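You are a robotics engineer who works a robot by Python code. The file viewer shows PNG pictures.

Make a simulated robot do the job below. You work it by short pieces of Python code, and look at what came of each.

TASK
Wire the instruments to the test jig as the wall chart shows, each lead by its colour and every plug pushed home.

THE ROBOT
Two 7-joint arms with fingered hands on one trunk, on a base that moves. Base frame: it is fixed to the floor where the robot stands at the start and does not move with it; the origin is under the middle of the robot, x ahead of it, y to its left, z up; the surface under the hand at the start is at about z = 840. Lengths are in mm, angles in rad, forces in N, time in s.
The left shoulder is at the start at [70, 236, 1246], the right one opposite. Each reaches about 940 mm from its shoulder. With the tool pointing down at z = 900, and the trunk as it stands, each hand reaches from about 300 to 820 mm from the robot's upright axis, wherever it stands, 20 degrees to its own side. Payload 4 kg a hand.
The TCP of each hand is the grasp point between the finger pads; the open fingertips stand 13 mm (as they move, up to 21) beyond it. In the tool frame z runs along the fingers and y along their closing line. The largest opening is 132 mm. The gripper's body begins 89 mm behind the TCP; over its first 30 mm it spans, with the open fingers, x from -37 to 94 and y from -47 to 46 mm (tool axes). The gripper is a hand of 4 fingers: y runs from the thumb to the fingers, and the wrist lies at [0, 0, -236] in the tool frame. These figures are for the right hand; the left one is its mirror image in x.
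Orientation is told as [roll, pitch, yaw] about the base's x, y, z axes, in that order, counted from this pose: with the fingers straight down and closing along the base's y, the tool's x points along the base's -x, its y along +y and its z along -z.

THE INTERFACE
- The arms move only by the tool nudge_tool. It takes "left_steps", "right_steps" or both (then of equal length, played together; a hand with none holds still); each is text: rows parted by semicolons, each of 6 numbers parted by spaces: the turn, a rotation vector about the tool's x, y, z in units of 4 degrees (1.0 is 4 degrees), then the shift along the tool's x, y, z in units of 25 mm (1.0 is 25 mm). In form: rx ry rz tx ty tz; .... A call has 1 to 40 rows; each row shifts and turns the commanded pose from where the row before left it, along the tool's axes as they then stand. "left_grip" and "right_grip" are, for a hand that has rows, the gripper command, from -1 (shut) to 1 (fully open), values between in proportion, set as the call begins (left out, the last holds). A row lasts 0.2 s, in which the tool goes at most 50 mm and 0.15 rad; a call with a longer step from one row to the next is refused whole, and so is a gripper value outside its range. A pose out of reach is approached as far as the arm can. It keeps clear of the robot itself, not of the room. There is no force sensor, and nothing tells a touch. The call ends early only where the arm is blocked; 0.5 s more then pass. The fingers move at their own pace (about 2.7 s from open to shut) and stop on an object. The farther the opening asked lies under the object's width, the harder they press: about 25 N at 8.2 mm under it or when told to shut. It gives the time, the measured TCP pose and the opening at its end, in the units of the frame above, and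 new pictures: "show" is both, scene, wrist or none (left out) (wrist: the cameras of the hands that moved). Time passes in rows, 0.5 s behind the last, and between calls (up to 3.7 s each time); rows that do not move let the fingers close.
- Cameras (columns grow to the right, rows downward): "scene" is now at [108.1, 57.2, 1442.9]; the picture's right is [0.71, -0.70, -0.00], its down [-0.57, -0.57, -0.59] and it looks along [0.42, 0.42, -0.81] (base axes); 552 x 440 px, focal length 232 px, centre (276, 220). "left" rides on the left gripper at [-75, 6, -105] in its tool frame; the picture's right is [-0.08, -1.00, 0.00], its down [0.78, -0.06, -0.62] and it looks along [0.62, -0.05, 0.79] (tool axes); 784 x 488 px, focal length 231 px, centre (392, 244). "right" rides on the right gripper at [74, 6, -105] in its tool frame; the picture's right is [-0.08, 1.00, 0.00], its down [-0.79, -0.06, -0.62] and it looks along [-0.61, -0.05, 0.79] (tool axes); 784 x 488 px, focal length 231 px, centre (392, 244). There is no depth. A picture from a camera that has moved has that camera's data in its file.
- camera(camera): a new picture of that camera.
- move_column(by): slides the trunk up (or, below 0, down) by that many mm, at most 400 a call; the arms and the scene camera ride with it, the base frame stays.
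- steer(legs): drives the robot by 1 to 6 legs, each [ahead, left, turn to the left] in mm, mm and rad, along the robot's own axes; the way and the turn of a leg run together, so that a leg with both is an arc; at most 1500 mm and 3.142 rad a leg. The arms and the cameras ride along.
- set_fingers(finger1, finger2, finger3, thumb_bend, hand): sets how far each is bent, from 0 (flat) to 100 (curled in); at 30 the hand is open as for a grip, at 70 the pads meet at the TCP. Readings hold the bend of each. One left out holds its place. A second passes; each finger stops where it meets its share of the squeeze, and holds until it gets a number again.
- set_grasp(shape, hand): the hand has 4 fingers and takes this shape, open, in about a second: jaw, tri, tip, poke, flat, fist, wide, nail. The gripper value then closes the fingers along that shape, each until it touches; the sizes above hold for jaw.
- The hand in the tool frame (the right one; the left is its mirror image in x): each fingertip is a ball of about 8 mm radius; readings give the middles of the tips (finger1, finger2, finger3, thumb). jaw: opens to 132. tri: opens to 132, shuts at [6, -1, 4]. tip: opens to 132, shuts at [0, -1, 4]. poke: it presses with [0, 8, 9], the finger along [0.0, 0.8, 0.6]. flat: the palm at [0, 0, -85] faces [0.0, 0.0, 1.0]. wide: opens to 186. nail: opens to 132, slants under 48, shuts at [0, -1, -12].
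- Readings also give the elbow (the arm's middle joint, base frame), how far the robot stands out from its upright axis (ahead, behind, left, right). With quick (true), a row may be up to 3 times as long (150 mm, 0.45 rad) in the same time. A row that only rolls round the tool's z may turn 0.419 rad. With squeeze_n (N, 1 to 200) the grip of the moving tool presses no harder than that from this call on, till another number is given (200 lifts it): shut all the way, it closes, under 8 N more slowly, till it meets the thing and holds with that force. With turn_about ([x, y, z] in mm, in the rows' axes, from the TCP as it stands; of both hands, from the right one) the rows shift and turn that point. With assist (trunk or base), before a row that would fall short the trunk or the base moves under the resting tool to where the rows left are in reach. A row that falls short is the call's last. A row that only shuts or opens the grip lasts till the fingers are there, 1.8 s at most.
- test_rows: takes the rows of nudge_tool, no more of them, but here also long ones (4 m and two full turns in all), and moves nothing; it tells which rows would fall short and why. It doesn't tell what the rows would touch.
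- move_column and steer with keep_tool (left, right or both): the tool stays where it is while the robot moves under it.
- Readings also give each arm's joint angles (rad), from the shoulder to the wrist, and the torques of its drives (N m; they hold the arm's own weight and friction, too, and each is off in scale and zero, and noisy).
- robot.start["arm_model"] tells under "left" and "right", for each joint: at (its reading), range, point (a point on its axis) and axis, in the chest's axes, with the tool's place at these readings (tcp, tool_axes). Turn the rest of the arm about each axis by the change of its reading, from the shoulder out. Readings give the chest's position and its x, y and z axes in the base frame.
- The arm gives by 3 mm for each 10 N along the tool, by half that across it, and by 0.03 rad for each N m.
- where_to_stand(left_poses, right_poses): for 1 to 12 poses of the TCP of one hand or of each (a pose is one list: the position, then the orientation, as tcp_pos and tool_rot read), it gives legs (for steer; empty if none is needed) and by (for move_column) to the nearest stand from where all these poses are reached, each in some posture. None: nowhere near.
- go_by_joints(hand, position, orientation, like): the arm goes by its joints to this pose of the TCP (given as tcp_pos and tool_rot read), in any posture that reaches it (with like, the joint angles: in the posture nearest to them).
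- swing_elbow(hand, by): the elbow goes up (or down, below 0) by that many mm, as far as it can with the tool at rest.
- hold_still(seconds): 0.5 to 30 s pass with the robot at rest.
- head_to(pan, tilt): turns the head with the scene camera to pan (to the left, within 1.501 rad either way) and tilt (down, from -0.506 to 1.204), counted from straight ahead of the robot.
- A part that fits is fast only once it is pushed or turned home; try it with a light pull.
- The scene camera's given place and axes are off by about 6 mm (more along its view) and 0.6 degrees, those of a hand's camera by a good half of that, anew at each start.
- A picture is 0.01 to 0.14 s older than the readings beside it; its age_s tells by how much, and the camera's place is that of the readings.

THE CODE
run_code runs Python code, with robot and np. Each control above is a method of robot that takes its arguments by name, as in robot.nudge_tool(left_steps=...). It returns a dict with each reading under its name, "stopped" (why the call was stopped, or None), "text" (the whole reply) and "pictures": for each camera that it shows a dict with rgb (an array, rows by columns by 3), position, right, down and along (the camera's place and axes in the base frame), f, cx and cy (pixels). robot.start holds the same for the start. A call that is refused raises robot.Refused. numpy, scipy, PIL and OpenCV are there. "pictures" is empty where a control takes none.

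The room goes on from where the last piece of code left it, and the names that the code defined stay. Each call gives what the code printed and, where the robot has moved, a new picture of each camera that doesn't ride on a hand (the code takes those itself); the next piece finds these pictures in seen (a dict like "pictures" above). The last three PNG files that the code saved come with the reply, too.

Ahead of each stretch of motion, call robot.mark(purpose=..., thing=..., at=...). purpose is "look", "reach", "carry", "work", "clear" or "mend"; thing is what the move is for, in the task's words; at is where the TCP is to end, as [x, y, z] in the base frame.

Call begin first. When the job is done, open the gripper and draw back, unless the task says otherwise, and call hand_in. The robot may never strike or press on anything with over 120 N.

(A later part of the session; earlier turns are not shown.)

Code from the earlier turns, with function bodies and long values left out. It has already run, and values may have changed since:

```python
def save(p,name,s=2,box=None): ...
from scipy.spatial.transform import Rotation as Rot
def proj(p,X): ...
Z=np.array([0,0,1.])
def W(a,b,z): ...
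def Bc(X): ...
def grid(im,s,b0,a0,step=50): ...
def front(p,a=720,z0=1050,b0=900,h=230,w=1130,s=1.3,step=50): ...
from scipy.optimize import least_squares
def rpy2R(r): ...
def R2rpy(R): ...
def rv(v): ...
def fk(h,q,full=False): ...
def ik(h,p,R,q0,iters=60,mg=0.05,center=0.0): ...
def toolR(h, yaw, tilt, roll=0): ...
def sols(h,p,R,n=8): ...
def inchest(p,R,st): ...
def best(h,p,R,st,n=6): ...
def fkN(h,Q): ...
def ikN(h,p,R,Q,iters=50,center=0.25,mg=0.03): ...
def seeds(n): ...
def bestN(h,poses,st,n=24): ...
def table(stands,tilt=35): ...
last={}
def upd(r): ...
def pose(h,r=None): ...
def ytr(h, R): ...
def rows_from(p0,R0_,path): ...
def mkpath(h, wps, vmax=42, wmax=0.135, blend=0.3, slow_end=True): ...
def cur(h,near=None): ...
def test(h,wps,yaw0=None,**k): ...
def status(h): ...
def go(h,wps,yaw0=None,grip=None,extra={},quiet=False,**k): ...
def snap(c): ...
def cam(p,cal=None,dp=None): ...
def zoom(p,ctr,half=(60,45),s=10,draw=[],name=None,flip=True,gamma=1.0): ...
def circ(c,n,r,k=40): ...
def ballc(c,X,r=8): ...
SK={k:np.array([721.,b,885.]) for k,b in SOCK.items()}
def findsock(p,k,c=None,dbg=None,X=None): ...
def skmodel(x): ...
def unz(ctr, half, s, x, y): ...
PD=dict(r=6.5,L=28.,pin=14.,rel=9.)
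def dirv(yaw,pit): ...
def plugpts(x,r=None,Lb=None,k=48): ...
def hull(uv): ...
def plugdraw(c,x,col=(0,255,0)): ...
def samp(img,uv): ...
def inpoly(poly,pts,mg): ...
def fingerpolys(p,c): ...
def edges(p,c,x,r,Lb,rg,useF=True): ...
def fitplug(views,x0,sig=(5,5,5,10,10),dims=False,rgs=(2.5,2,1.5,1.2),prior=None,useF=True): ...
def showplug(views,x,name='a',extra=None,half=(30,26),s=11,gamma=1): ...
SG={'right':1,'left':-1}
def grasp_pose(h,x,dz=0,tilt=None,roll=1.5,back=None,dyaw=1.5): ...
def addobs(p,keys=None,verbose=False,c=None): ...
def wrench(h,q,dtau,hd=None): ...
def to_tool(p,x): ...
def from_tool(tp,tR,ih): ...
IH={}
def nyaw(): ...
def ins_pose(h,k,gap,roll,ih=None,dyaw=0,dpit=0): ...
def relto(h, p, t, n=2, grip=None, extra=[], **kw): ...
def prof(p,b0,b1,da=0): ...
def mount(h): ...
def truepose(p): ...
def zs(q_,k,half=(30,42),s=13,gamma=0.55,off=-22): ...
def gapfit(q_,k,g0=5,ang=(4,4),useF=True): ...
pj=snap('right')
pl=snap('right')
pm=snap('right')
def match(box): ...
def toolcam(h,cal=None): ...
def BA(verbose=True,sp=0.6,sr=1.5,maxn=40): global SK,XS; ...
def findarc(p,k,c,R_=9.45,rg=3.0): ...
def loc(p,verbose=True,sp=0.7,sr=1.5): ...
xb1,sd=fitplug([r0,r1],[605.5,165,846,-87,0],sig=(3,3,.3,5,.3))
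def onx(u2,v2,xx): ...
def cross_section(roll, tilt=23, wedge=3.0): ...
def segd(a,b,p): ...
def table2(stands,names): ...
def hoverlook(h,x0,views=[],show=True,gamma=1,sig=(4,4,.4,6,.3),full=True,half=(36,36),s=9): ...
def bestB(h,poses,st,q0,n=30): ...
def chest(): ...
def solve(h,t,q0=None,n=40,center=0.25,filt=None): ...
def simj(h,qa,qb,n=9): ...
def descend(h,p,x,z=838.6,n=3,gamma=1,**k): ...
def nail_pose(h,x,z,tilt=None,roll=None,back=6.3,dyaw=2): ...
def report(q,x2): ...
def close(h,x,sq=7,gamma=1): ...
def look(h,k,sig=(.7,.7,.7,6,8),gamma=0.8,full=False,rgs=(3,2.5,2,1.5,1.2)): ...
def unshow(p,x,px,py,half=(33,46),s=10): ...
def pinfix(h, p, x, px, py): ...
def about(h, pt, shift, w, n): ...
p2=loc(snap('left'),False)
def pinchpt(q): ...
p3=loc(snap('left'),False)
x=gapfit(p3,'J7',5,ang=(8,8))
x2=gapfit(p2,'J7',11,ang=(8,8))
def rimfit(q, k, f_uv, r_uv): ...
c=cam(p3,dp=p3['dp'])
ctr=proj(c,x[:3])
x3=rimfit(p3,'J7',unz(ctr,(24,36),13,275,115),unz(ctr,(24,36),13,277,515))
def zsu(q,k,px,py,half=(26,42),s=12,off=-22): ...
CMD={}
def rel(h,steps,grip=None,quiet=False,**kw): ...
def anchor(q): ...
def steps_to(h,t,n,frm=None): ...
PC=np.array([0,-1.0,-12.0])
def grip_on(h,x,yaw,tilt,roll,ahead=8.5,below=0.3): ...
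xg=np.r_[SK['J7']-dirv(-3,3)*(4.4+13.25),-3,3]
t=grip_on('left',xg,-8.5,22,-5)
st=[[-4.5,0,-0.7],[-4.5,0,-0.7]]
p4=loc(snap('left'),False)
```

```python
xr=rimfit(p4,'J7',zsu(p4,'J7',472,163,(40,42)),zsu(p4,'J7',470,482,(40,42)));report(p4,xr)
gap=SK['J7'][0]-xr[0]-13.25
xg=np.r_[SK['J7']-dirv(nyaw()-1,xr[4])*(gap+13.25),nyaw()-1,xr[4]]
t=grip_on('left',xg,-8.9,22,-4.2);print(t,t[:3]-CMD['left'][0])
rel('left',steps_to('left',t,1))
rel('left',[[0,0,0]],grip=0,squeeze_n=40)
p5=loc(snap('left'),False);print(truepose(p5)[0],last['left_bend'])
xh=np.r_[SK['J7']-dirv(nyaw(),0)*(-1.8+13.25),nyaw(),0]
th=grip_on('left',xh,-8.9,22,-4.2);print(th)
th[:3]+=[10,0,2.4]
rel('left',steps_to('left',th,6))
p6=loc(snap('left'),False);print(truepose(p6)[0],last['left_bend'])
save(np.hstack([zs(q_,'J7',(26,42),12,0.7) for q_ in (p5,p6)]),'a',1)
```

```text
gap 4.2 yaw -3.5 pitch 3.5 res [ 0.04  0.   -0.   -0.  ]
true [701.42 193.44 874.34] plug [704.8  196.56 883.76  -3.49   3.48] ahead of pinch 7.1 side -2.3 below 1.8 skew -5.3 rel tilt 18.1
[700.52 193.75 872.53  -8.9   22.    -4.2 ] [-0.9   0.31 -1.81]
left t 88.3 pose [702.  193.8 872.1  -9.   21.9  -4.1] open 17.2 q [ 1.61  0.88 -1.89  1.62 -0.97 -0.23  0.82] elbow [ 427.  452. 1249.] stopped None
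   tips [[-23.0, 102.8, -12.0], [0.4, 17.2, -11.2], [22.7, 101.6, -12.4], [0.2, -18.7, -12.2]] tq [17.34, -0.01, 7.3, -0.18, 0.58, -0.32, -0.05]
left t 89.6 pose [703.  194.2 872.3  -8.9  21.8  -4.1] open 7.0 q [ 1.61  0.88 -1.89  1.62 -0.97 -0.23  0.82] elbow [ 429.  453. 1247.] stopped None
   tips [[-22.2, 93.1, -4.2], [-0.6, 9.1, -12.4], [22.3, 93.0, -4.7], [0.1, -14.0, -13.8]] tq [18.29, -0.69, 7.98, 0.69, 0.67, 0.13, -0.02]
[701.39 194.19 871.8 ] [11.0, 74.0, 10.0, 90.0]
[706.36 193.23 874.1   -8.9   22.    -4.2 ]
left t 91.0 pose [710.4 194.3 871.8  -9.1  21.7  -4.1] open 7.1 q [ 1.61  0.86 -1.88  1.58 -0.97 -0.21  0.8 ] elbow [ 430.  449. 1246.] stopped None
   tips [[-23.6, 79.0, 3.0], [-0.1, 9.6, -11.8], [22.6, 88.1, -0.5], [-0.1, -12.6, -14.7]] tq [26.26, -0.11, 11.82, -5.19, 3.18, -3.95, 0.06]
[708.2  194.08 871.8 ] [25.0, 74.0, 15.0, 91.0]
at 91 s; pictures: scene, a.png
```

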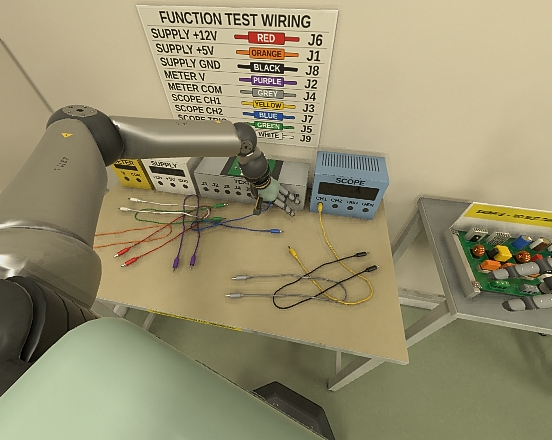

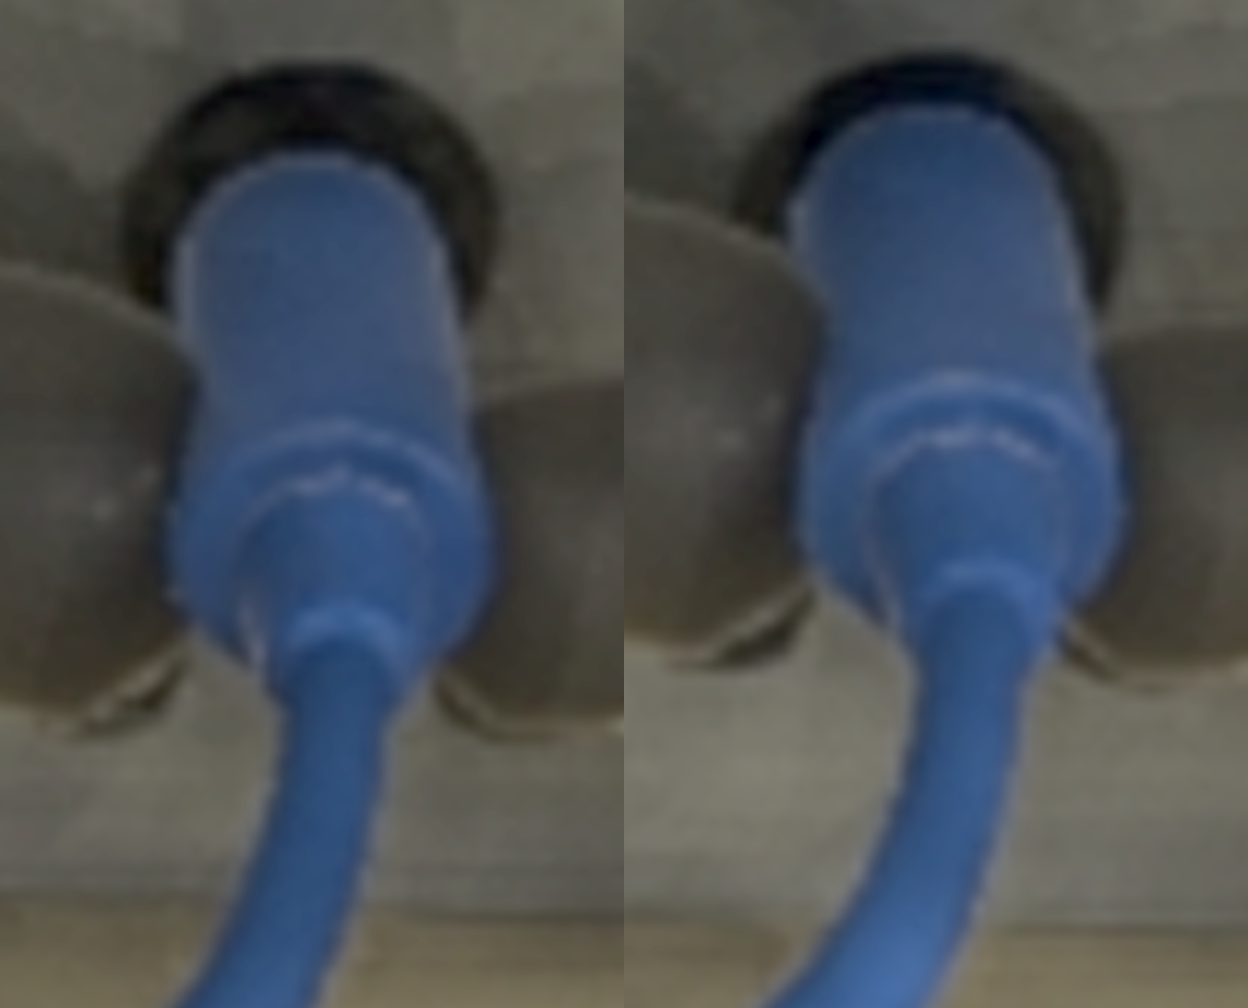

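```python
rimfit(p6,'J7',zsu(p6,'J7',930-624,102),zsu(p6,'J7',958-624,380))
rel('left',[[2,0,0]])
p7=loc(snap('left'),False);print(truepose(p7)[0])
tp=truepose(p7)[0];tpull=np.r_[tp+[-4.2,-0.3,0.5],-8.9,22,-4.2]
rel('left',steps_to('left',tpull,3))
p8=loc(snap('left'),False);print(truepose(p8)[0])
save(np.hstack([zs(q_,'J7',(26,42),12,0.7) for q_ in (p7,p8)]),'a',1)
```

```text
gap -1.8 yaw -1.8 pitch -0.4 res [ 0.05 -0.    0.    0.  ]
left t 91.4 pose [710.7 194.3 871.8  -9.3  21.7  -4. ] open 7.1 q [ 1.6   0.86 -1.88  1.57 -0.97 -0.21  0.8 ] elbow [ 433.  447. 1248.] stopped None
   tips [[-23.6, 79.0, 3.0], [-0.1, 9.6, -11.8], [22.6, 88.1, -0.5], [-0.1, -12.6, -14.7]] tq [26.74, -0.51, 12.51, -5.94, 3.89, -4.46, 0.05]
[708.51 194.06 871.87]
left t 92.3 pose [707.4 192.7 870.3  -8.8  22.3  -4.2] open 6.1 q [ 1.64  0.87 -1.92  1.61 -0.95 -0.22  0.83] elbow [ 430.  452. 1247.] stopped None
   tips [[-23.6, 79.0, 3.0], [-0.1, 9.6, -11.8], [22.9, 87.1, 0.4], [-0.1, -12.6, -14.7]] tq [17.95, -1.71, 8.35, 0.48, 0.85, 0.44, 0.05]
[707.14 193.67 871.78]
at 92 s; pictures: scene, a.png
```

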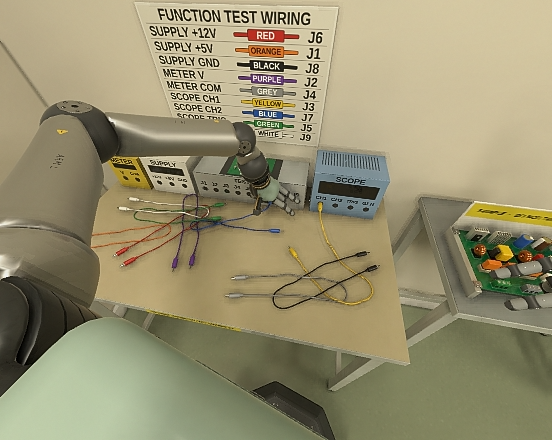

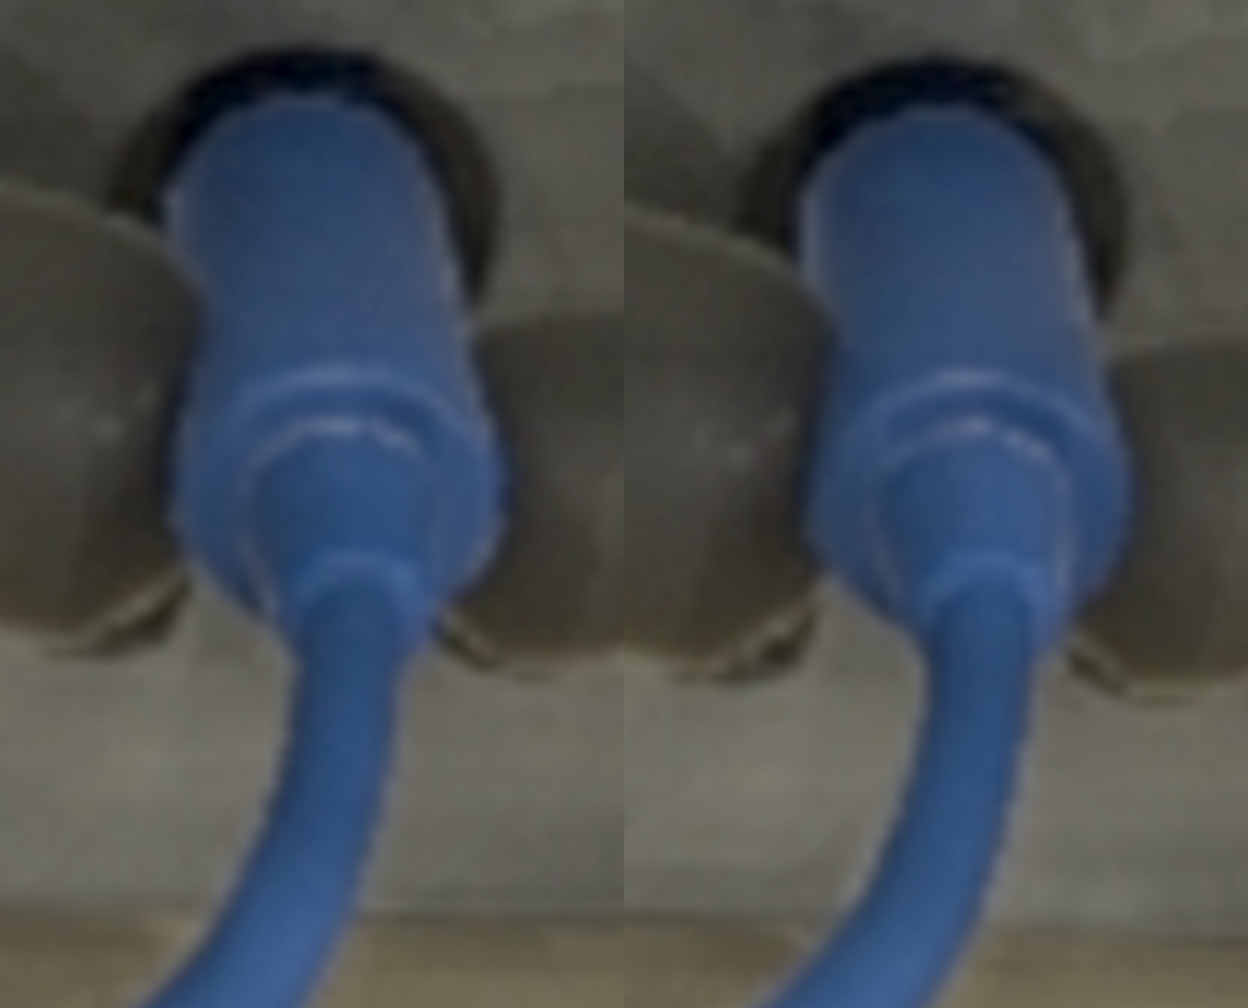

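```python
PR=3.0
def release(h,what,op=21,shift=[1.5,0,0]):
    robot.mark(purpose='clear',thing=what,at=W(*(cur(h)[:3]+[-20,0,42])).tolist())
    rel(h,[shift,[0,0,0]],grip=op,quiet=True)
def reach(h,what,x0,mids=[],zh=868,yaw0=0,check=True,op=21,**k):
    hov=nail_pose(h,x0,zh,**k);c0=cur(h,yaw0)
    wp=[c0+[-20,0,42,0,0,0]]+list(mids)+[hov+[0,0,45,0,0,0],hov]
    if check:
        r=test(h,wp,yaw0=yaw0)
        if not r['text'].startswith('every row'): return False
    robot.mark(purpose='reach',thing=what,at=W(*hov[:2],840).tolist())
    go(h,wp,yaw0=yaw0,grip=op);return True
release('left','blue lead plug in J7')
reach('left','blue lead plug',xb1,mids=[[630,180,925,-55,18,-3]])
p,x=hoverlook('left',xb1)
```

```text
14 rows
every row is in reach
left fingertips at the last pose, as now bent (base frame): [[433.0, 346.0, 864.0], [503.0, 353.0, 881.0], [442.0, 303.0, 881.0], [531.0, 365.0, 882.0]]
left t 96.6 pose [603.9 168.3 867.9 -88.2  15.8  -3.1] open 22.5 q [ 1.7   0.87 -2.01  1.64 -1.01  0.24 -0.48] elbow [ 427.  452. 1265.] stopped None
   tips [[-22.7, 102.3, -12.2], [0.1, 19.7, -11.1], [22.4, 102.1, -12.1], [-0.2, -20.9, -13.2]] tq [17.6, -0.58, 7.1, -0.28, 0.38, 0.14, 0.02]
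loc [-0.94 -1.38 -0.32 -2.97  0.13  1.06] {'J7*': [-0.2, -0.1], 'J8*': [-0.0, -0.2], 'CH2*': [-0.1, 0.0], 'TRIG': [0.0, 0.1], 'GEN': [0.1, 0.0]}
plug [606.9  162.07 846.3  -84.32   0.16] [0.04 0.33 0.29 0.2  0.28] vs guess [ 1.05 -2.95  0.25  2.06  0.16]
at 97 s; pictures: scene, a.png, b.png
```

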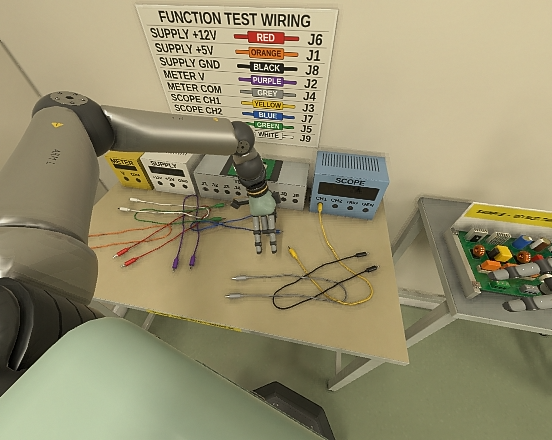

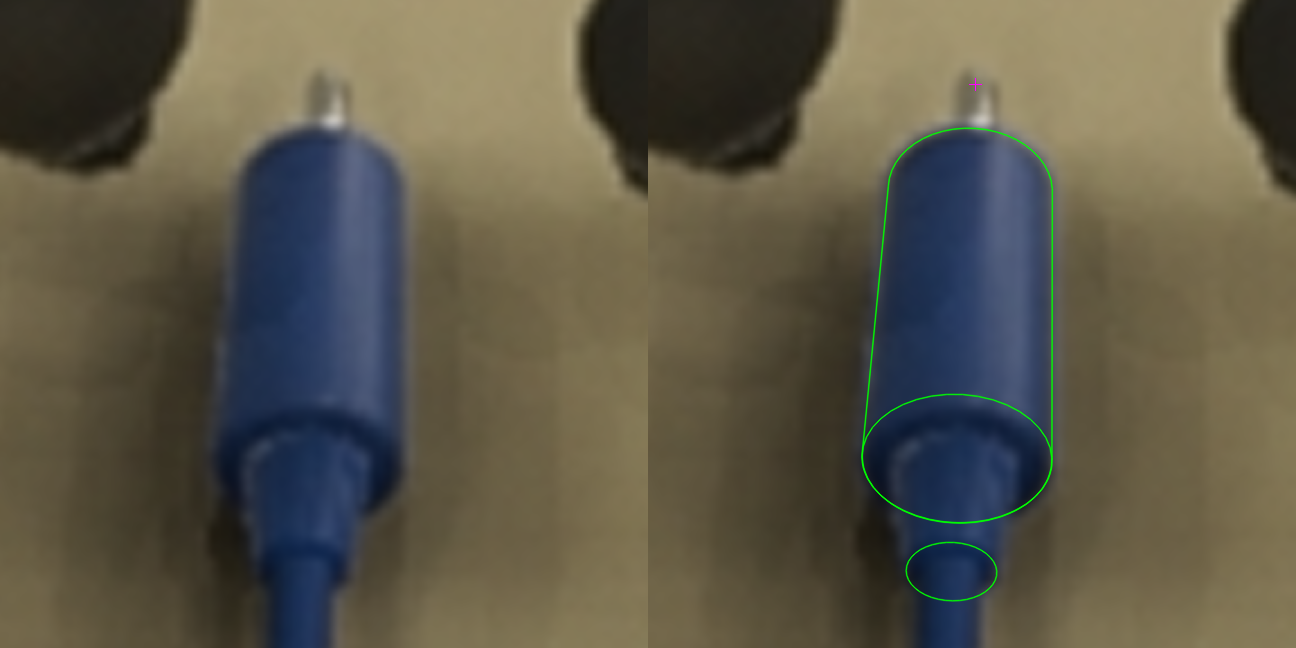

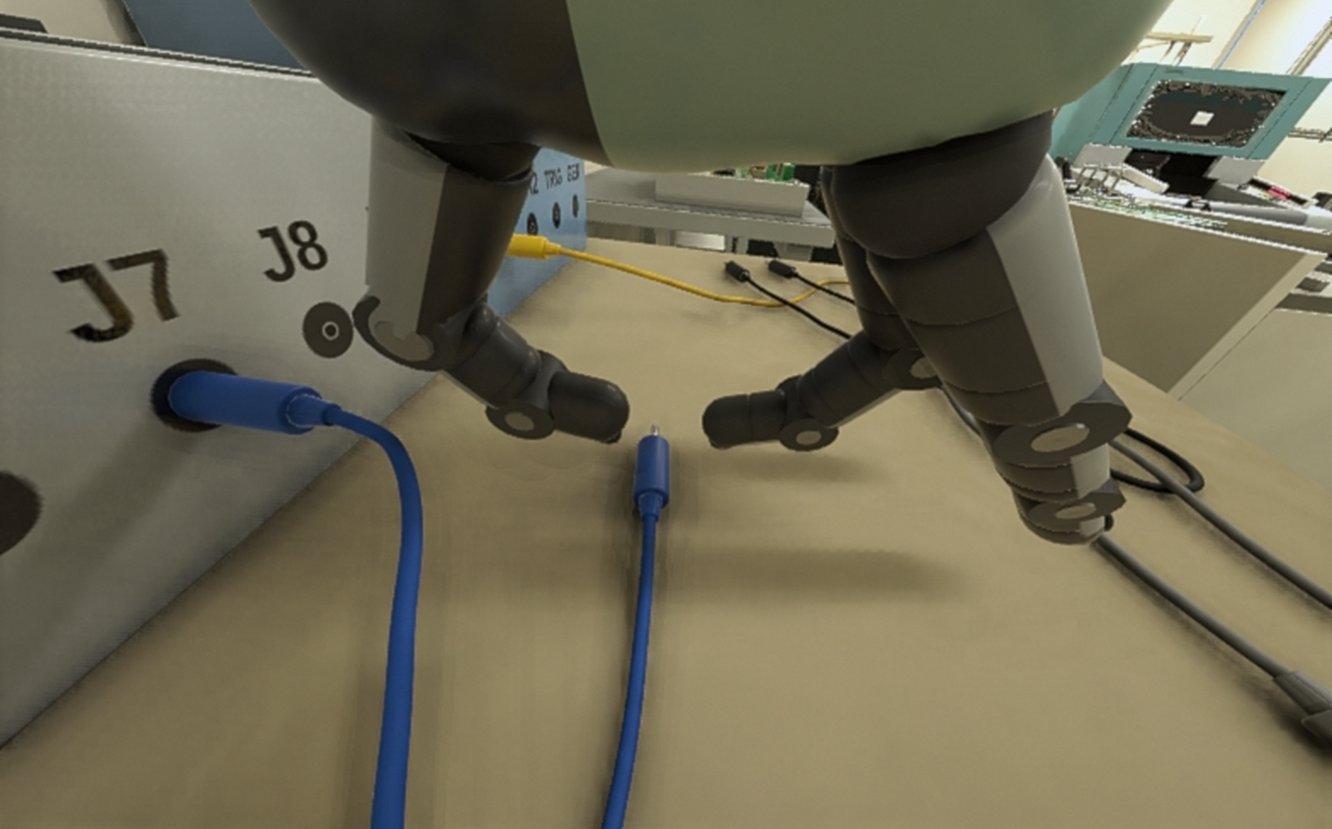

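```python
BA()
p=loc(p);x,sd=fitplug([p],x,sig=(4,4,.4,6,.3));print(x)
q_,x=descend('left',p,x,z=839.2,back=7)
```

```text
L [ 0.27  1.94 -0.07 -0.63 -3.34 -0.93] [0.25 0.57 0.5  1.48 1.03 0.74]
R [-0.48  1.34  0.14  2.2  -2.72  3.69] [0.26 0.55 0.5  1.33 0.97 0.63]
S [724.8   14.98 884.8  767.    50.     0.   620.53  49.89  -0.23 441.95  41.03   0.22  27.63  49.92   0.01] [0.4  1.15 0.66]
cost 89.18296209580392 637
loc [-0.22 -0.42  0.06 -2.17 -0.02  0.81] {'J7*': [-0.2, -0.1], 'J8*': [0.1, -0.1], 'CH2*': [-0.1, -0.0], 'TRIG': [-0.0, 0.1], 'GEN': [0.1, 0.0]}
[607.72 162.8  846.53 -84.52   0.31]
delta [  2.05  -1.91 -29.22] [-0.19 -0.19  1.76]
left t 97.7 pose [606.5 165.1 841.4 -86.6  16.1  -3. ] open 22.5 q [ 1.66  0.85 -2.04  1.61 -0.94  0.22 -0.46] elbow [ 433.  448. 1255.] stopped None
   tips [[-22.7, 102.3, -12.2], [0.1, 19.7, -11.1], [22.4, 102.1, -12.1], [-0.2, -20.9, -13.2]] tq [17.22, -0.42, 6.73, -0.07, 0.42, 0.14, -0.05]
true [606.42 164.78 842.17] plug [608.01 162.85 846.56 -84.63   0.36] ahead of pinch 5.4 side -1.2 below 7.3 skew -2.0
at 98 s; pictures: scene, a.png
```

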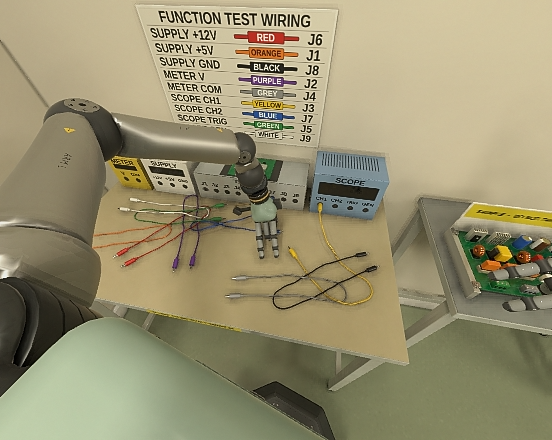

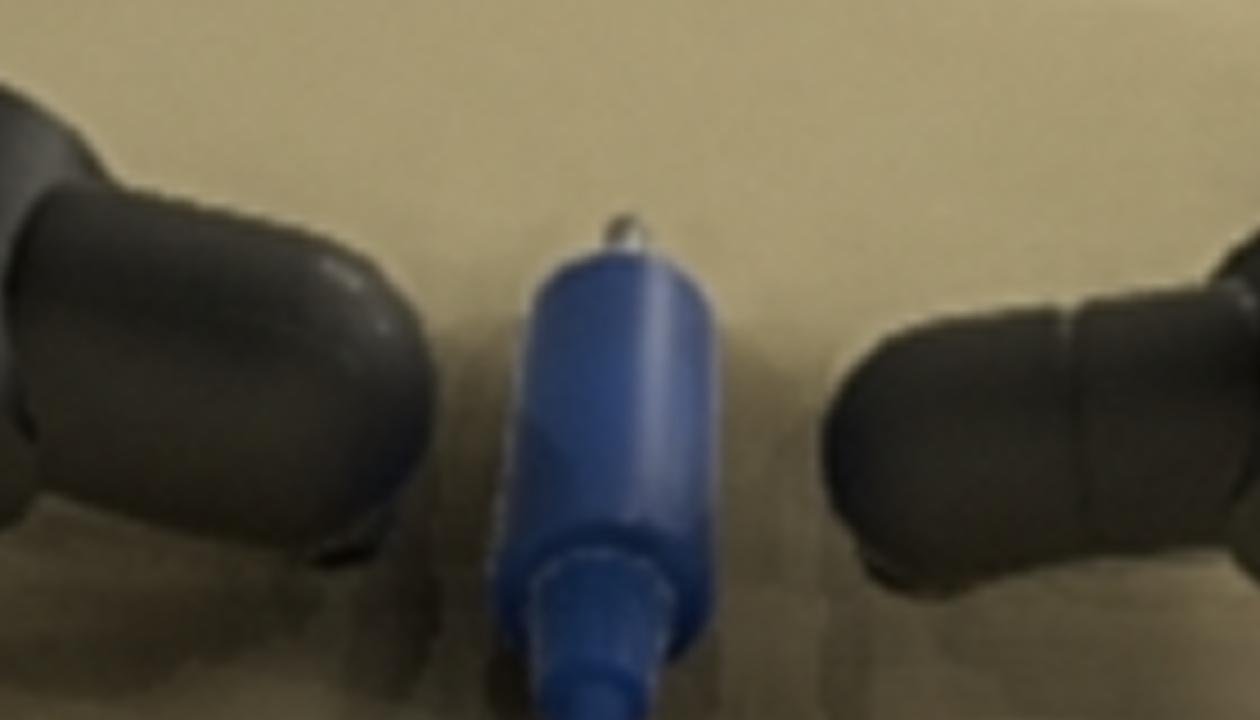

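```python
def settle(h,q,x,z=838.6,back=7,**k):
    g=nail_pose(h,x,z,back=back,**k);d=g[:3]-truepose(q)[0];print('fix',d)
    if np.abs(d).max()>0.9: rel(h,[d])
settle('left',q_,x)
q_,x=close('left',x)
```

```text
fix [-0.16  1.79 -3.57]
left t 98.2 pose [606.7 166.2 839.3 -86.7  16.1  -3. ] open 22.6 q [ 1.66  0.85 -2.04  1.61 -0.93  0.22 -0.46] elbow [ 433.  444. 1253.] stopped None
   tips [[-22.7, 102.3, -12.2], [0.1, 19.7, -11.1], [22.4, 102.1, -12.1], [-0.1, -19.7, -13.0]] tq [15.43, -0.05, 5.92, -0.44, 0.05, 0.09, -0.04]
left t 99.9 pose [604.4 168.  839.5 -86.7  15.8  -3.3] open 7.7 q [ 1.66  0.85 -2.04  1.6  -0.94  0.22 -0.46] elbow [ 432.  443. 1256.] stopped None
   tips [[-23.1, 99.6, -9.0], [0.2, 9.5, -10.7], [23.4, 89.3, -2.2], [-0.3, -16.3, -12.9]] tq [16.39, -0.15, 6.0, -0.54, 0.24, -0.27, -0.09]
true [605.51 166.7  838.47] plug [607.89 162.92 846.21 -81.75   0.22] ahead of pinch 7.1 side 1.5 below 3.6 skew -4.9 rel tilt 15.5
at 100 s; pictures: scene, a.png
```

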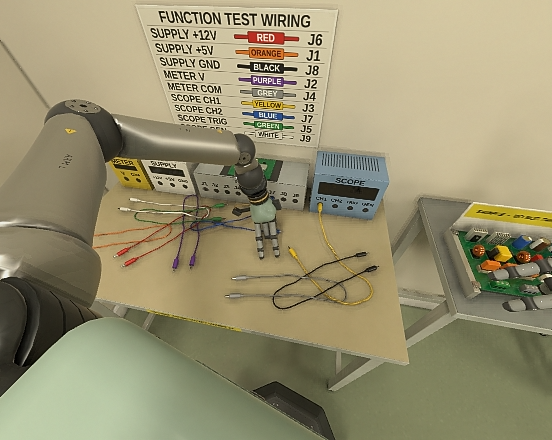

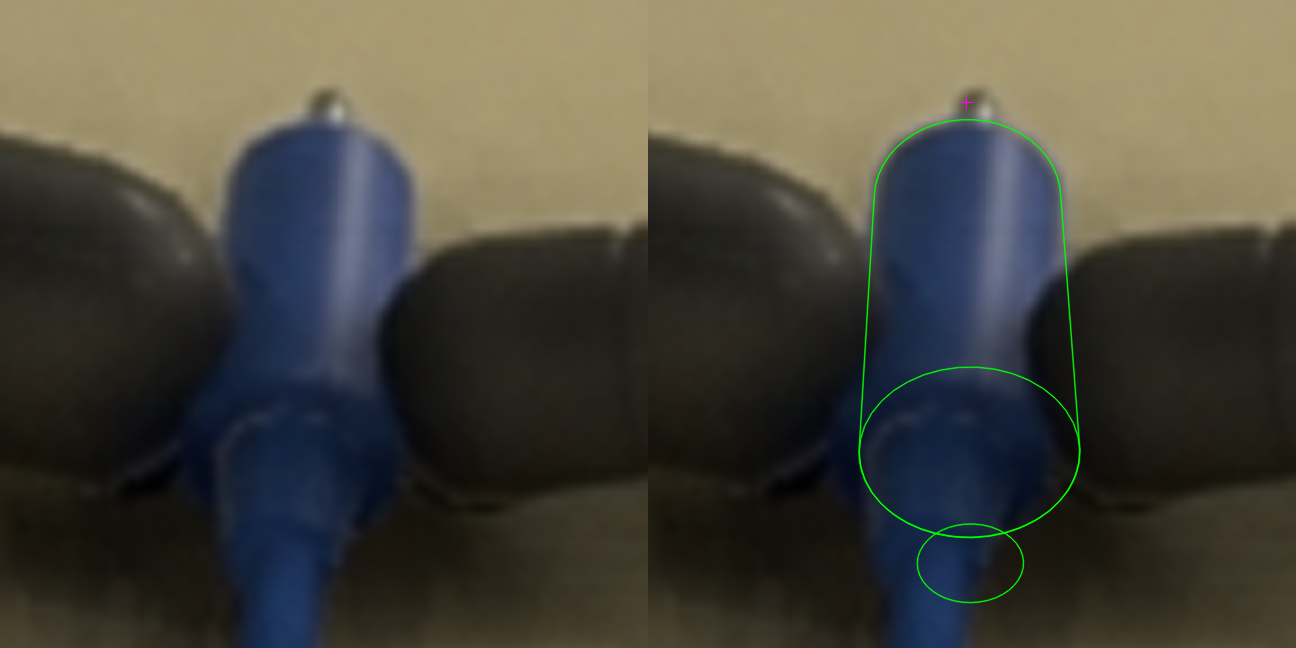

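```python
def ih_from_pinch(h,q,ahead,below,reltilt,skew=0):
    t=q['tips'];pc=(t[1]+t[3])/2+[0,0.75,0];rt=np.radians(reltilt)
    d=np.array([-SG[h]*np.cos(rt),np.radians(skew),np.sin(rt)]);d/=np.linalg.norm(d);dn=np.array([SG[h]*np.sin(rt),0,np.cos(rt)])
    IH[h]=(pc+d*ahead+dn*below,d);return IH[h]
def close(h,x,sq=7,gamma=0.7):
    rel(h,[[0,0,0]],grip=0,squeeze_n=sq)
    q=loc(snap(h),False);tp,tR=truepose(q);t=q['tips'];pc=tp+tR@((t[1]+t[3])/2+[0,0.75,0])
    def pri(y):
        d=dirv(y[3],y[4]);e=y[:3]-pc;e=e-(e@d)*d;return np.array([e@tR[:,1]/0.3])
    x0=np.array(x,float);x0[:3]-=tR[:,1]*pri(x0)[0]*0.3
    x2,sd=fitplug([q],x0,sig=(1,1,.5,2,1),prior=pri,rgs=(2,1.5,1.2));IH[h]=report(q,x2)
    showplug([q],x2,'a',half=(36,36),s=9,gamma=gamma);return q,x2
def carry(h,k,what,roll,mids,gap=8,dyaw=3,lift=25,sq=13,vmax=30,above=0,yaw0=0,gamma=0.8):
    t=ins_pose(h,k,gap,roll,dyaw=SG[h]*dyaw,dpit=0);c0=cur(h,yaw0)
    wp=[c0+[0,0,lift,0,0,0]]+list(mids)+[t+[-22,0,above,0,0,0],t]
    r=test(h,wp,yaw0=yaw0)
    if not r['text'].startswith('every row'): return None
    robot.mark(purpose='carry',thing=what,at=W(*t[:3]).tolist())
    go(h,wp,yaw0=yaw0,grip=0,extra=dict(squeeze_n=sq),vmax=vmax)
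    return look(h,k,full=True,gamma=gamma)
print(ih_from_pinch('left',q_,6.3,3.8,15.5,-0.5))
p,x,e=carry('left','CH2','blue lead plug to SCOPE CH2',6,[[612,110,905,-65,16,-2],[640,-5,908,-12,16,4]],above=12,lift=30)
```

```text
(array([ 5.01, -2.7 , -6.45]), array([ 0.96, -0.01,  0.27]))
13 rows
every row is in reach
left fingertips at the last pose, as now bent (base frame): [[656.0, 100.0, 867.0], [654.0, 191.0, 885.0], [698.0, 121.0, 874.0], [647.0, 215.0, 889.0]]
left t 103.8 pose [683.2 -24.4 875.5  -4.1  15.9   5.9] open 6.1 q [ 1.63  0.1  -1.94  1.06 -1.26 -0.08  1.16] elbow [ 467.  194. 1254.] stopped None
   tips [[-23.1, 78.6, 3.8], [0.2, 9.5, -10.7], [23.7, 77.8, 4.3], [0.6, -15.5, -12.9]] tq [22.03, 0.33, 5.75, -1.6, 0.24, -0.3, -0.04]
loc [-0.83 -0.    0.97  0.53 -0.21  0.32] {'J6*': [-0.0, -0.1], 'J7*': [-0.0, 0.0], 'J8': [-0.0, -0.0], 'J9': [0.1, 0.1], 'CH2*': [-0.2, -0.1], 'TRIG*': [-0.1, -0.1]}
moved in hand [-0.29 -0.35  0.13 -2.25  2.7 ] sd [0.51 0.08 0.38 0.42 0.82]
true [684.21 -23.72 875.77] plug [687.09 -22.39 883.72  -5.9    3.18] ahead of pinch 5.4 side -0.2 below 4.0 skew 1.5 rel tilt 12.6
tip - socket [-6.81 -2.8   0.37]
at 104 s; pictures: scene, a.png, b.png
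```

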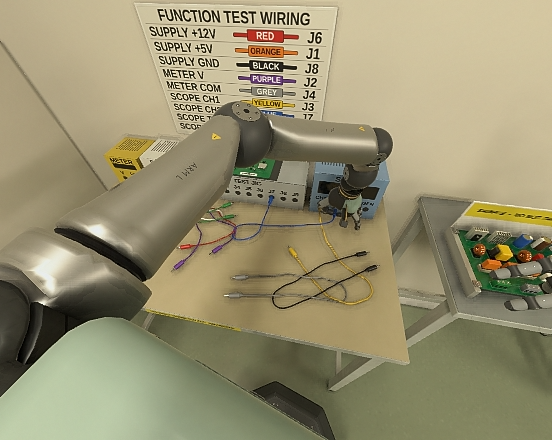

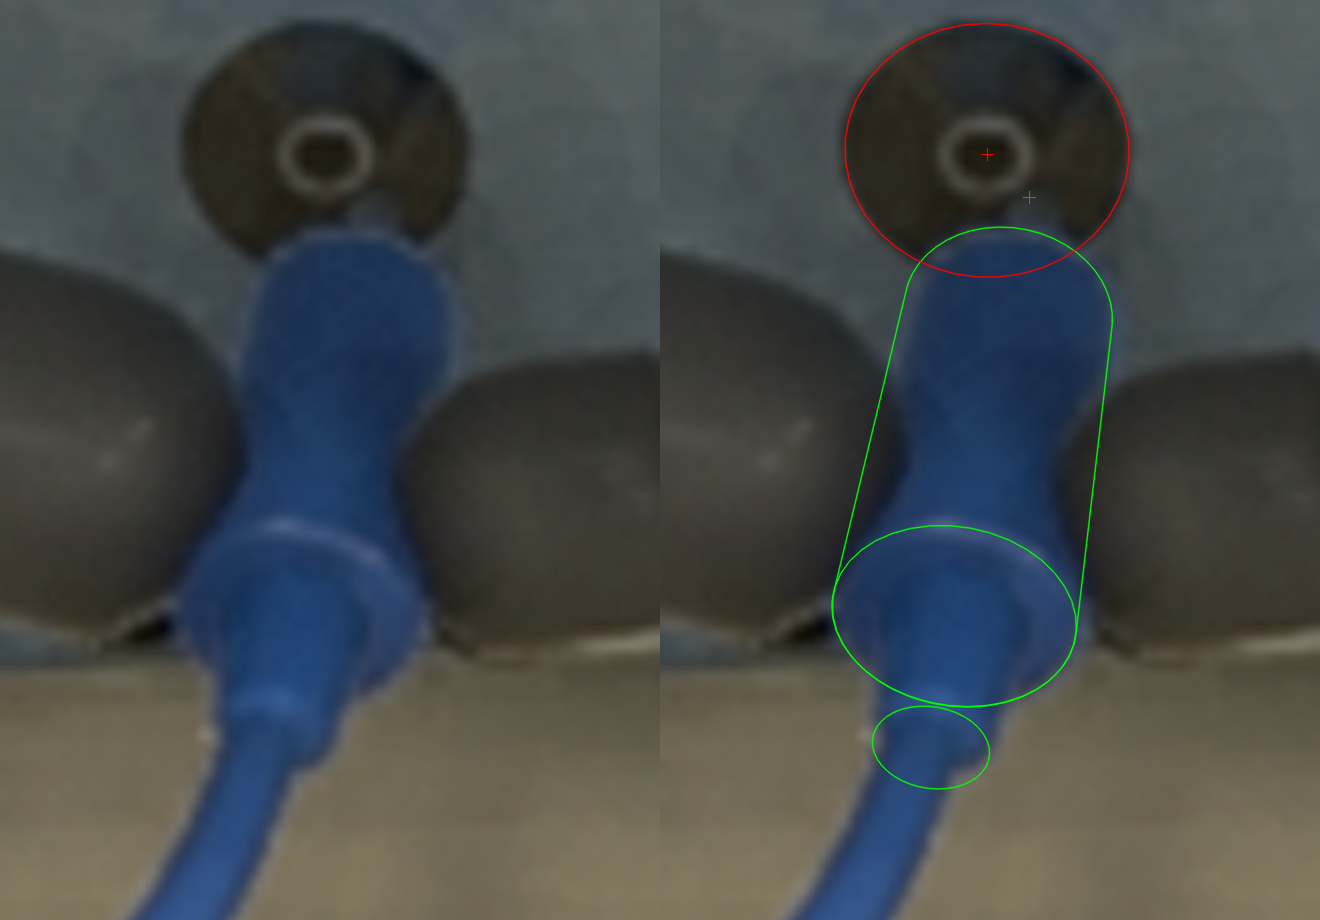

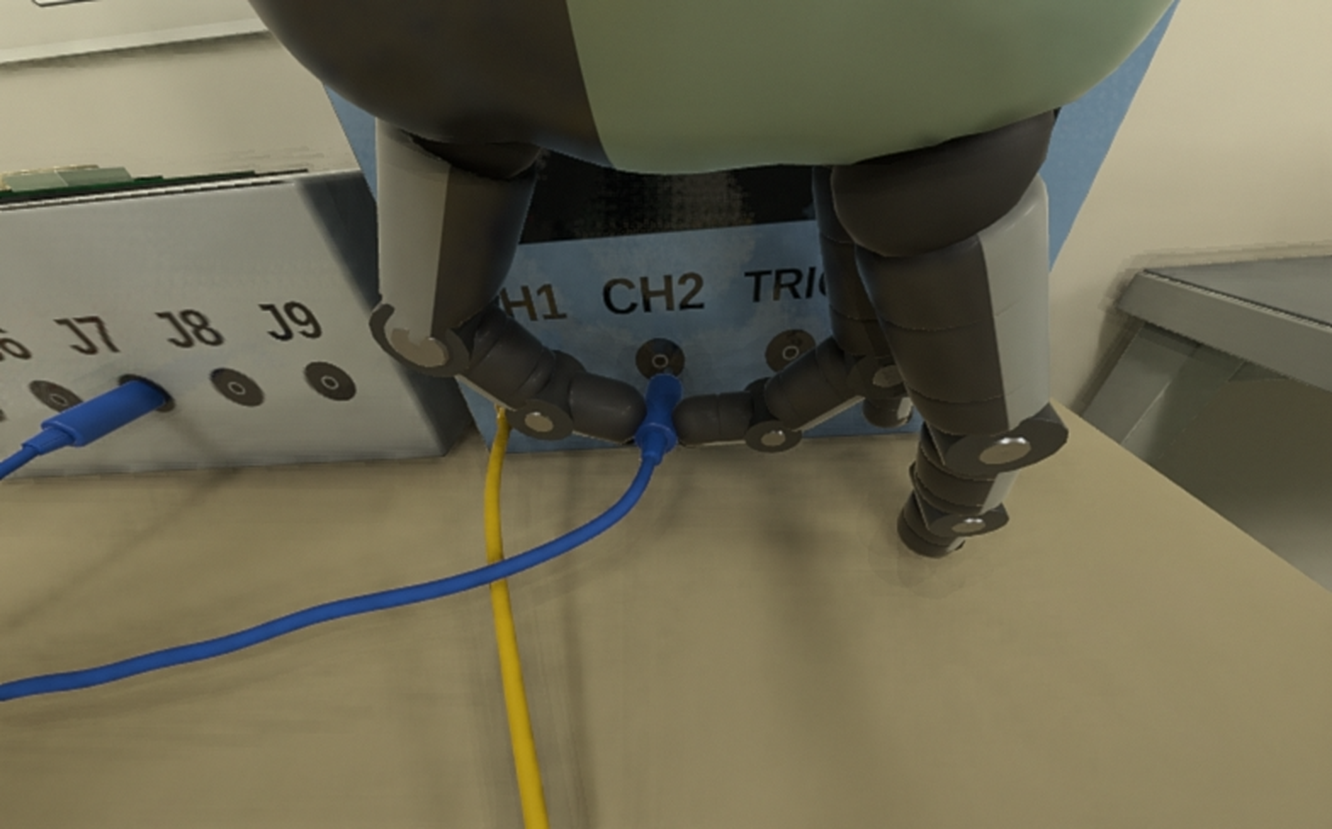

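```python
def aim(h,k,p,x,px,py,roll,what,gap=3.0,dyaw=3.5,gamma=0.8):
    x=pinfix(h,p,x,px,py);anchor(p)
    t=ins_pose(h,k,gap,roll,dyaw=SG[h]*dyaw,dpit=x[4])
    robot.mark(purpose='work',thing=what,at=W(*(t[:3]+[17,0,0])).tolist())
    print('delta',t[:3]-CMD[h][0]);rel(h,steps_to(h,t,2))
    q=loc(snap(h),False);x2=from_tool(*truepose(q),IH[h]);q['x']=x2;anchor(q)
    print('tip - socket',x2[:3]+dirv(*x2[3:])*26.25-SK[k],x2)
    showplug([q],x2,'a',extra=lambda c:[(proj(c,circ(SK[k],[1,0,0],9.4)),(255,0,0)),(proj(c,SK[k]),(255,0,0))],half=(33,46),s=10,gamma=gamma)
    return q,x2
p,x=aim('left','CH2',p,x,374,219,6,'blue lead plug into SCOPE CH2')
```

```text
plug [687.1  -22.47 883.16  -6.22   0.75] tip [713.19 -25.31 883.51]
delta [3.74 2.12 1.3 ]
left t 104.5 pose [687.7 -21.  876.6  -2.4  15.8   6.1] open 6.1 q [ 1.62  0.1  -1.94  1.03 -1.27 -0.07  1.17] elbow [ 469.  186. 1253.] stopped None
   tips [[-23.1, 78.6, 3.8], [0.2, 9.5, -10.7], [23.7, 77.8, 4.3], [0.6, -15.5, -12.9]] tq [22.01, 0.13, 5.68, -1.82, 0.13, -0.22, -0.05]
tip - socket [-3.32  0.28 -1.07] [690.48 -20.   883.44  -4.38   0.63]
at 105 s; pictures: scene, a.png
```

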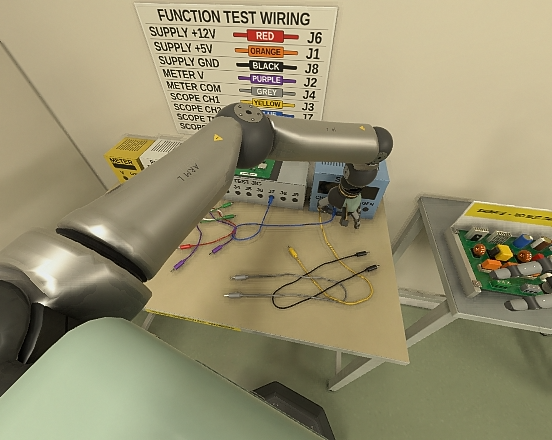

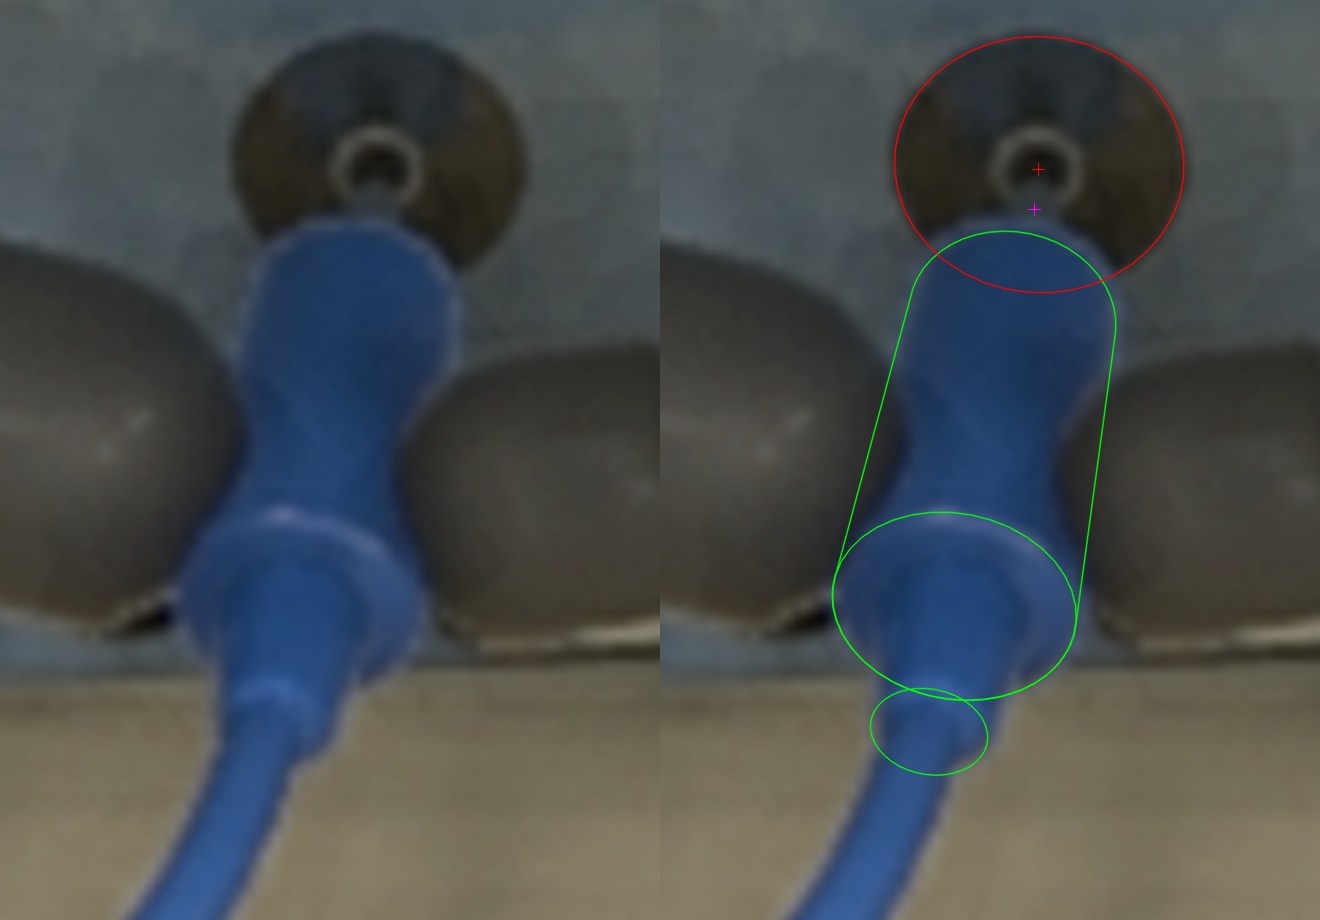

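```python
def enter(h,k,q,x,roll,yaw=8.3,tilt=18,gap=7.0,over=4.0,sq=16,gamma=0.7,fix=None):
    tp,tR=truepose(q);tip=x[:3]+dirv(*x[3:])*26.25;e=SK[k]-tip
    if fix is not None: e[1:]=fix
    st=about(h,(tp,tip),[1.0,e[1],e[2]],[0,0,SG[h]*0.7],1)
    tp2=tp+st[0][:3];st+=about(h,(tp2,tip+[1,e[1],e[2]]),[e[0]+0.5,0,0.2],[0,0,SG[h]*1.3],1)
    p1=tp+sum(s[:3] for s in st);R1=rv(Z*np.radians(SG[h]*2))@tR
    pc=(q['tips'][1]+q['tips'][3])/2;al=(IH[h][0]-pc)@IH[h][1];pv=IH[h][0]-IH[h][1]*al
    R=toolR(h,SG[h]*yaw+nyaw()+0.8,tilt,roll)
    t=np.r_[SK[k]-dirv(nyaw(),0)*(gap+13.25+al)-R@pv+[over,0,1.0],SG[h]*yaw+nyaw()+0.8,tilt,roll]
    st+=steps_to(h,t,3,(p1,R1))
    rel(h,st,grip=0,squeeze_n=sq)
    q2=loc(snap(h),False);print(truepose(q2)[0],'cmd',CMD[h][0],last[h+'_bend'])
    save(zs(q2,k,(40,42),12,gamma),'a',1);return q2
p2=enter('left','CH2',p,x,6)
```

```text
left t 105.9 pose [698.4 -22.5 878.2  -8.1  18.    5.9] open 5.3 q [ 1.64  0.13 -1.96  1.08 -1.2  -0.09  1.09] elbow [ 468.  201. 1256.] stopped None
   tips [[-23.1, 78.6, 3.8], [0.2, 9.5, -10.7], [23.7, 77.8, 4.3], [0.6, -15.5, -12.9]] tq [26.02, 1.02, 6.15, -4.57, 1.34, -2.69, -0.14]
[697.5  -21.53 878.64] cmd [700.91 -24.01 878.59] [27.0, 74.0, 26.0, 89.0]
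at 106 s; pictures: scene, a.png
```

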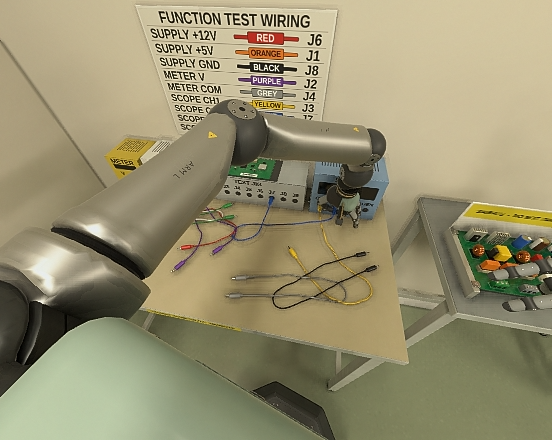

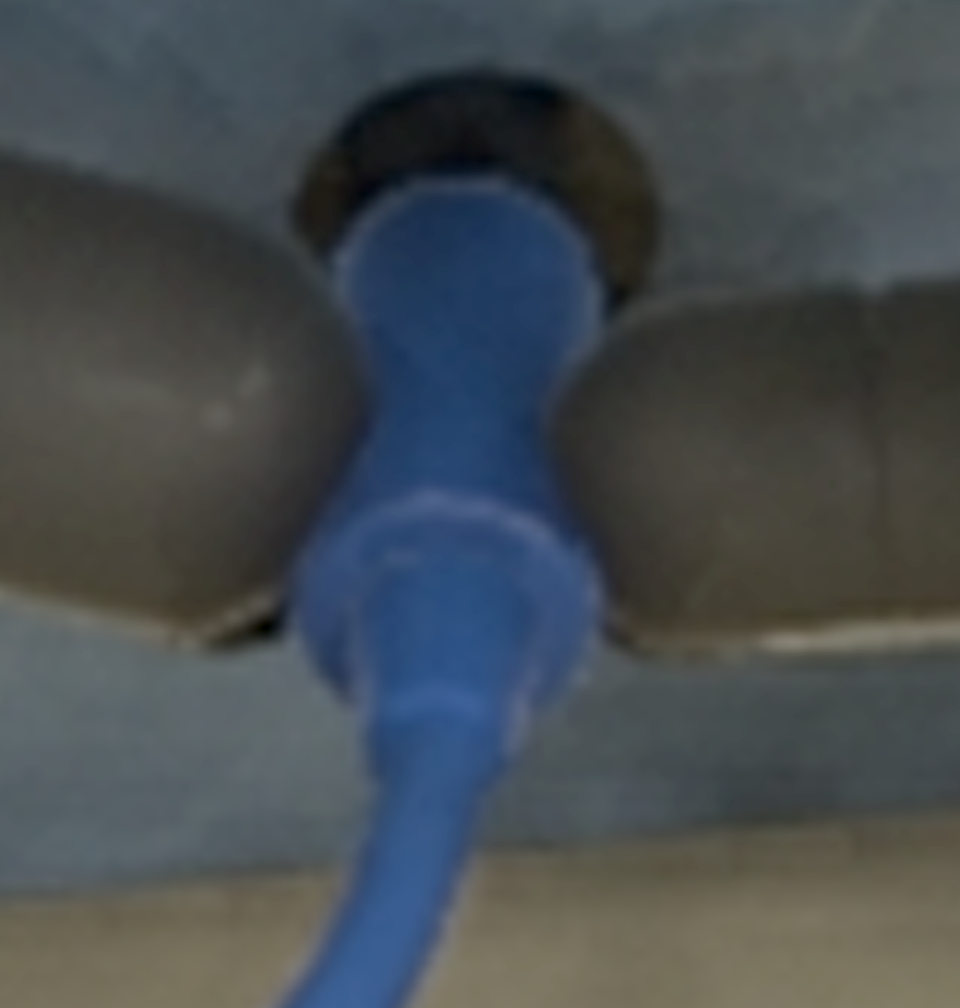

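```python
def regrip(h,k,q2,f,r_,roll,yaw=8.8,tilt=22,op=17.5,gamma=0.7,side=0,ahead=8.5):
    xr=rimfit(q2,k,zsu(q2,k,*f,(40,42)),zsu(q2,k,*r_,(40,42)));report(q2,xr)
    gap=(SK[k][0]-xr[0])-13.25;yw=nyaw()+0.35*(xr[3]-nyaw());pt=np.clip(0.5*xr[4]+1.5,0,4)
    xg=np.r_[SK[k]-dirv(yw,pt)*(gap+13.25),yw,pt]
    t=grip_on(h,xg,SG[h]*yaw+nyaw()+0.8,tilt,roll,ahead=ahead);t[1]+=side
    d=truepose(q2)[0]-CMD[h][0]
    rel(h,[d*0.5,d*0.5],grip=op,quiet=True)
    rel(h,steps_to(h,t,2))
    q=loc(snap(h),False);anchor(q);print('true',truepose(q)[0],'miss',t[:3]-truepose(q)[0]);q['t']=t
    save(zs(q,k,(40,42),12,gamma),'a',1);return q
p4=regrip('left','CH2',p2,(470,176),(447,500),6)
```

```text
gap 5.1 yaw -5.9 pitch 0.1 res [-0.09 -0.    0.    0.  ]
true [697.5  -21.53 878.64] plug [701.69 -20.4  884.77  -5.89   0.09] ahead of pinch 7.3 side 0.2 below 5.4 skew -2.2 rel tilt 18.1
left t 107.8 pose [697.3 -21.6 871.6  -8.6  22.1   5.8] open 17.0 q [ 1.63  0.17 -1.97  1.19 -1.16 -0.2   1.14] elbow [ 471.  215. 1258.] stopped None
   tips [[-22.0, 101.5, -11.9], [-0.4, 16.9, -9.8], [22.7, 101.9, -12.5], [-0.2, -17.4, -13.4]] tq [20.04, 1.09, 5.34, -1.4, -0.03, -0.43, 0.01]
true [696.6  -21.39 872.9 ] miss [ 1.1  -0.2   0.31]
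at 108 s; pictures: scene, a.png
```

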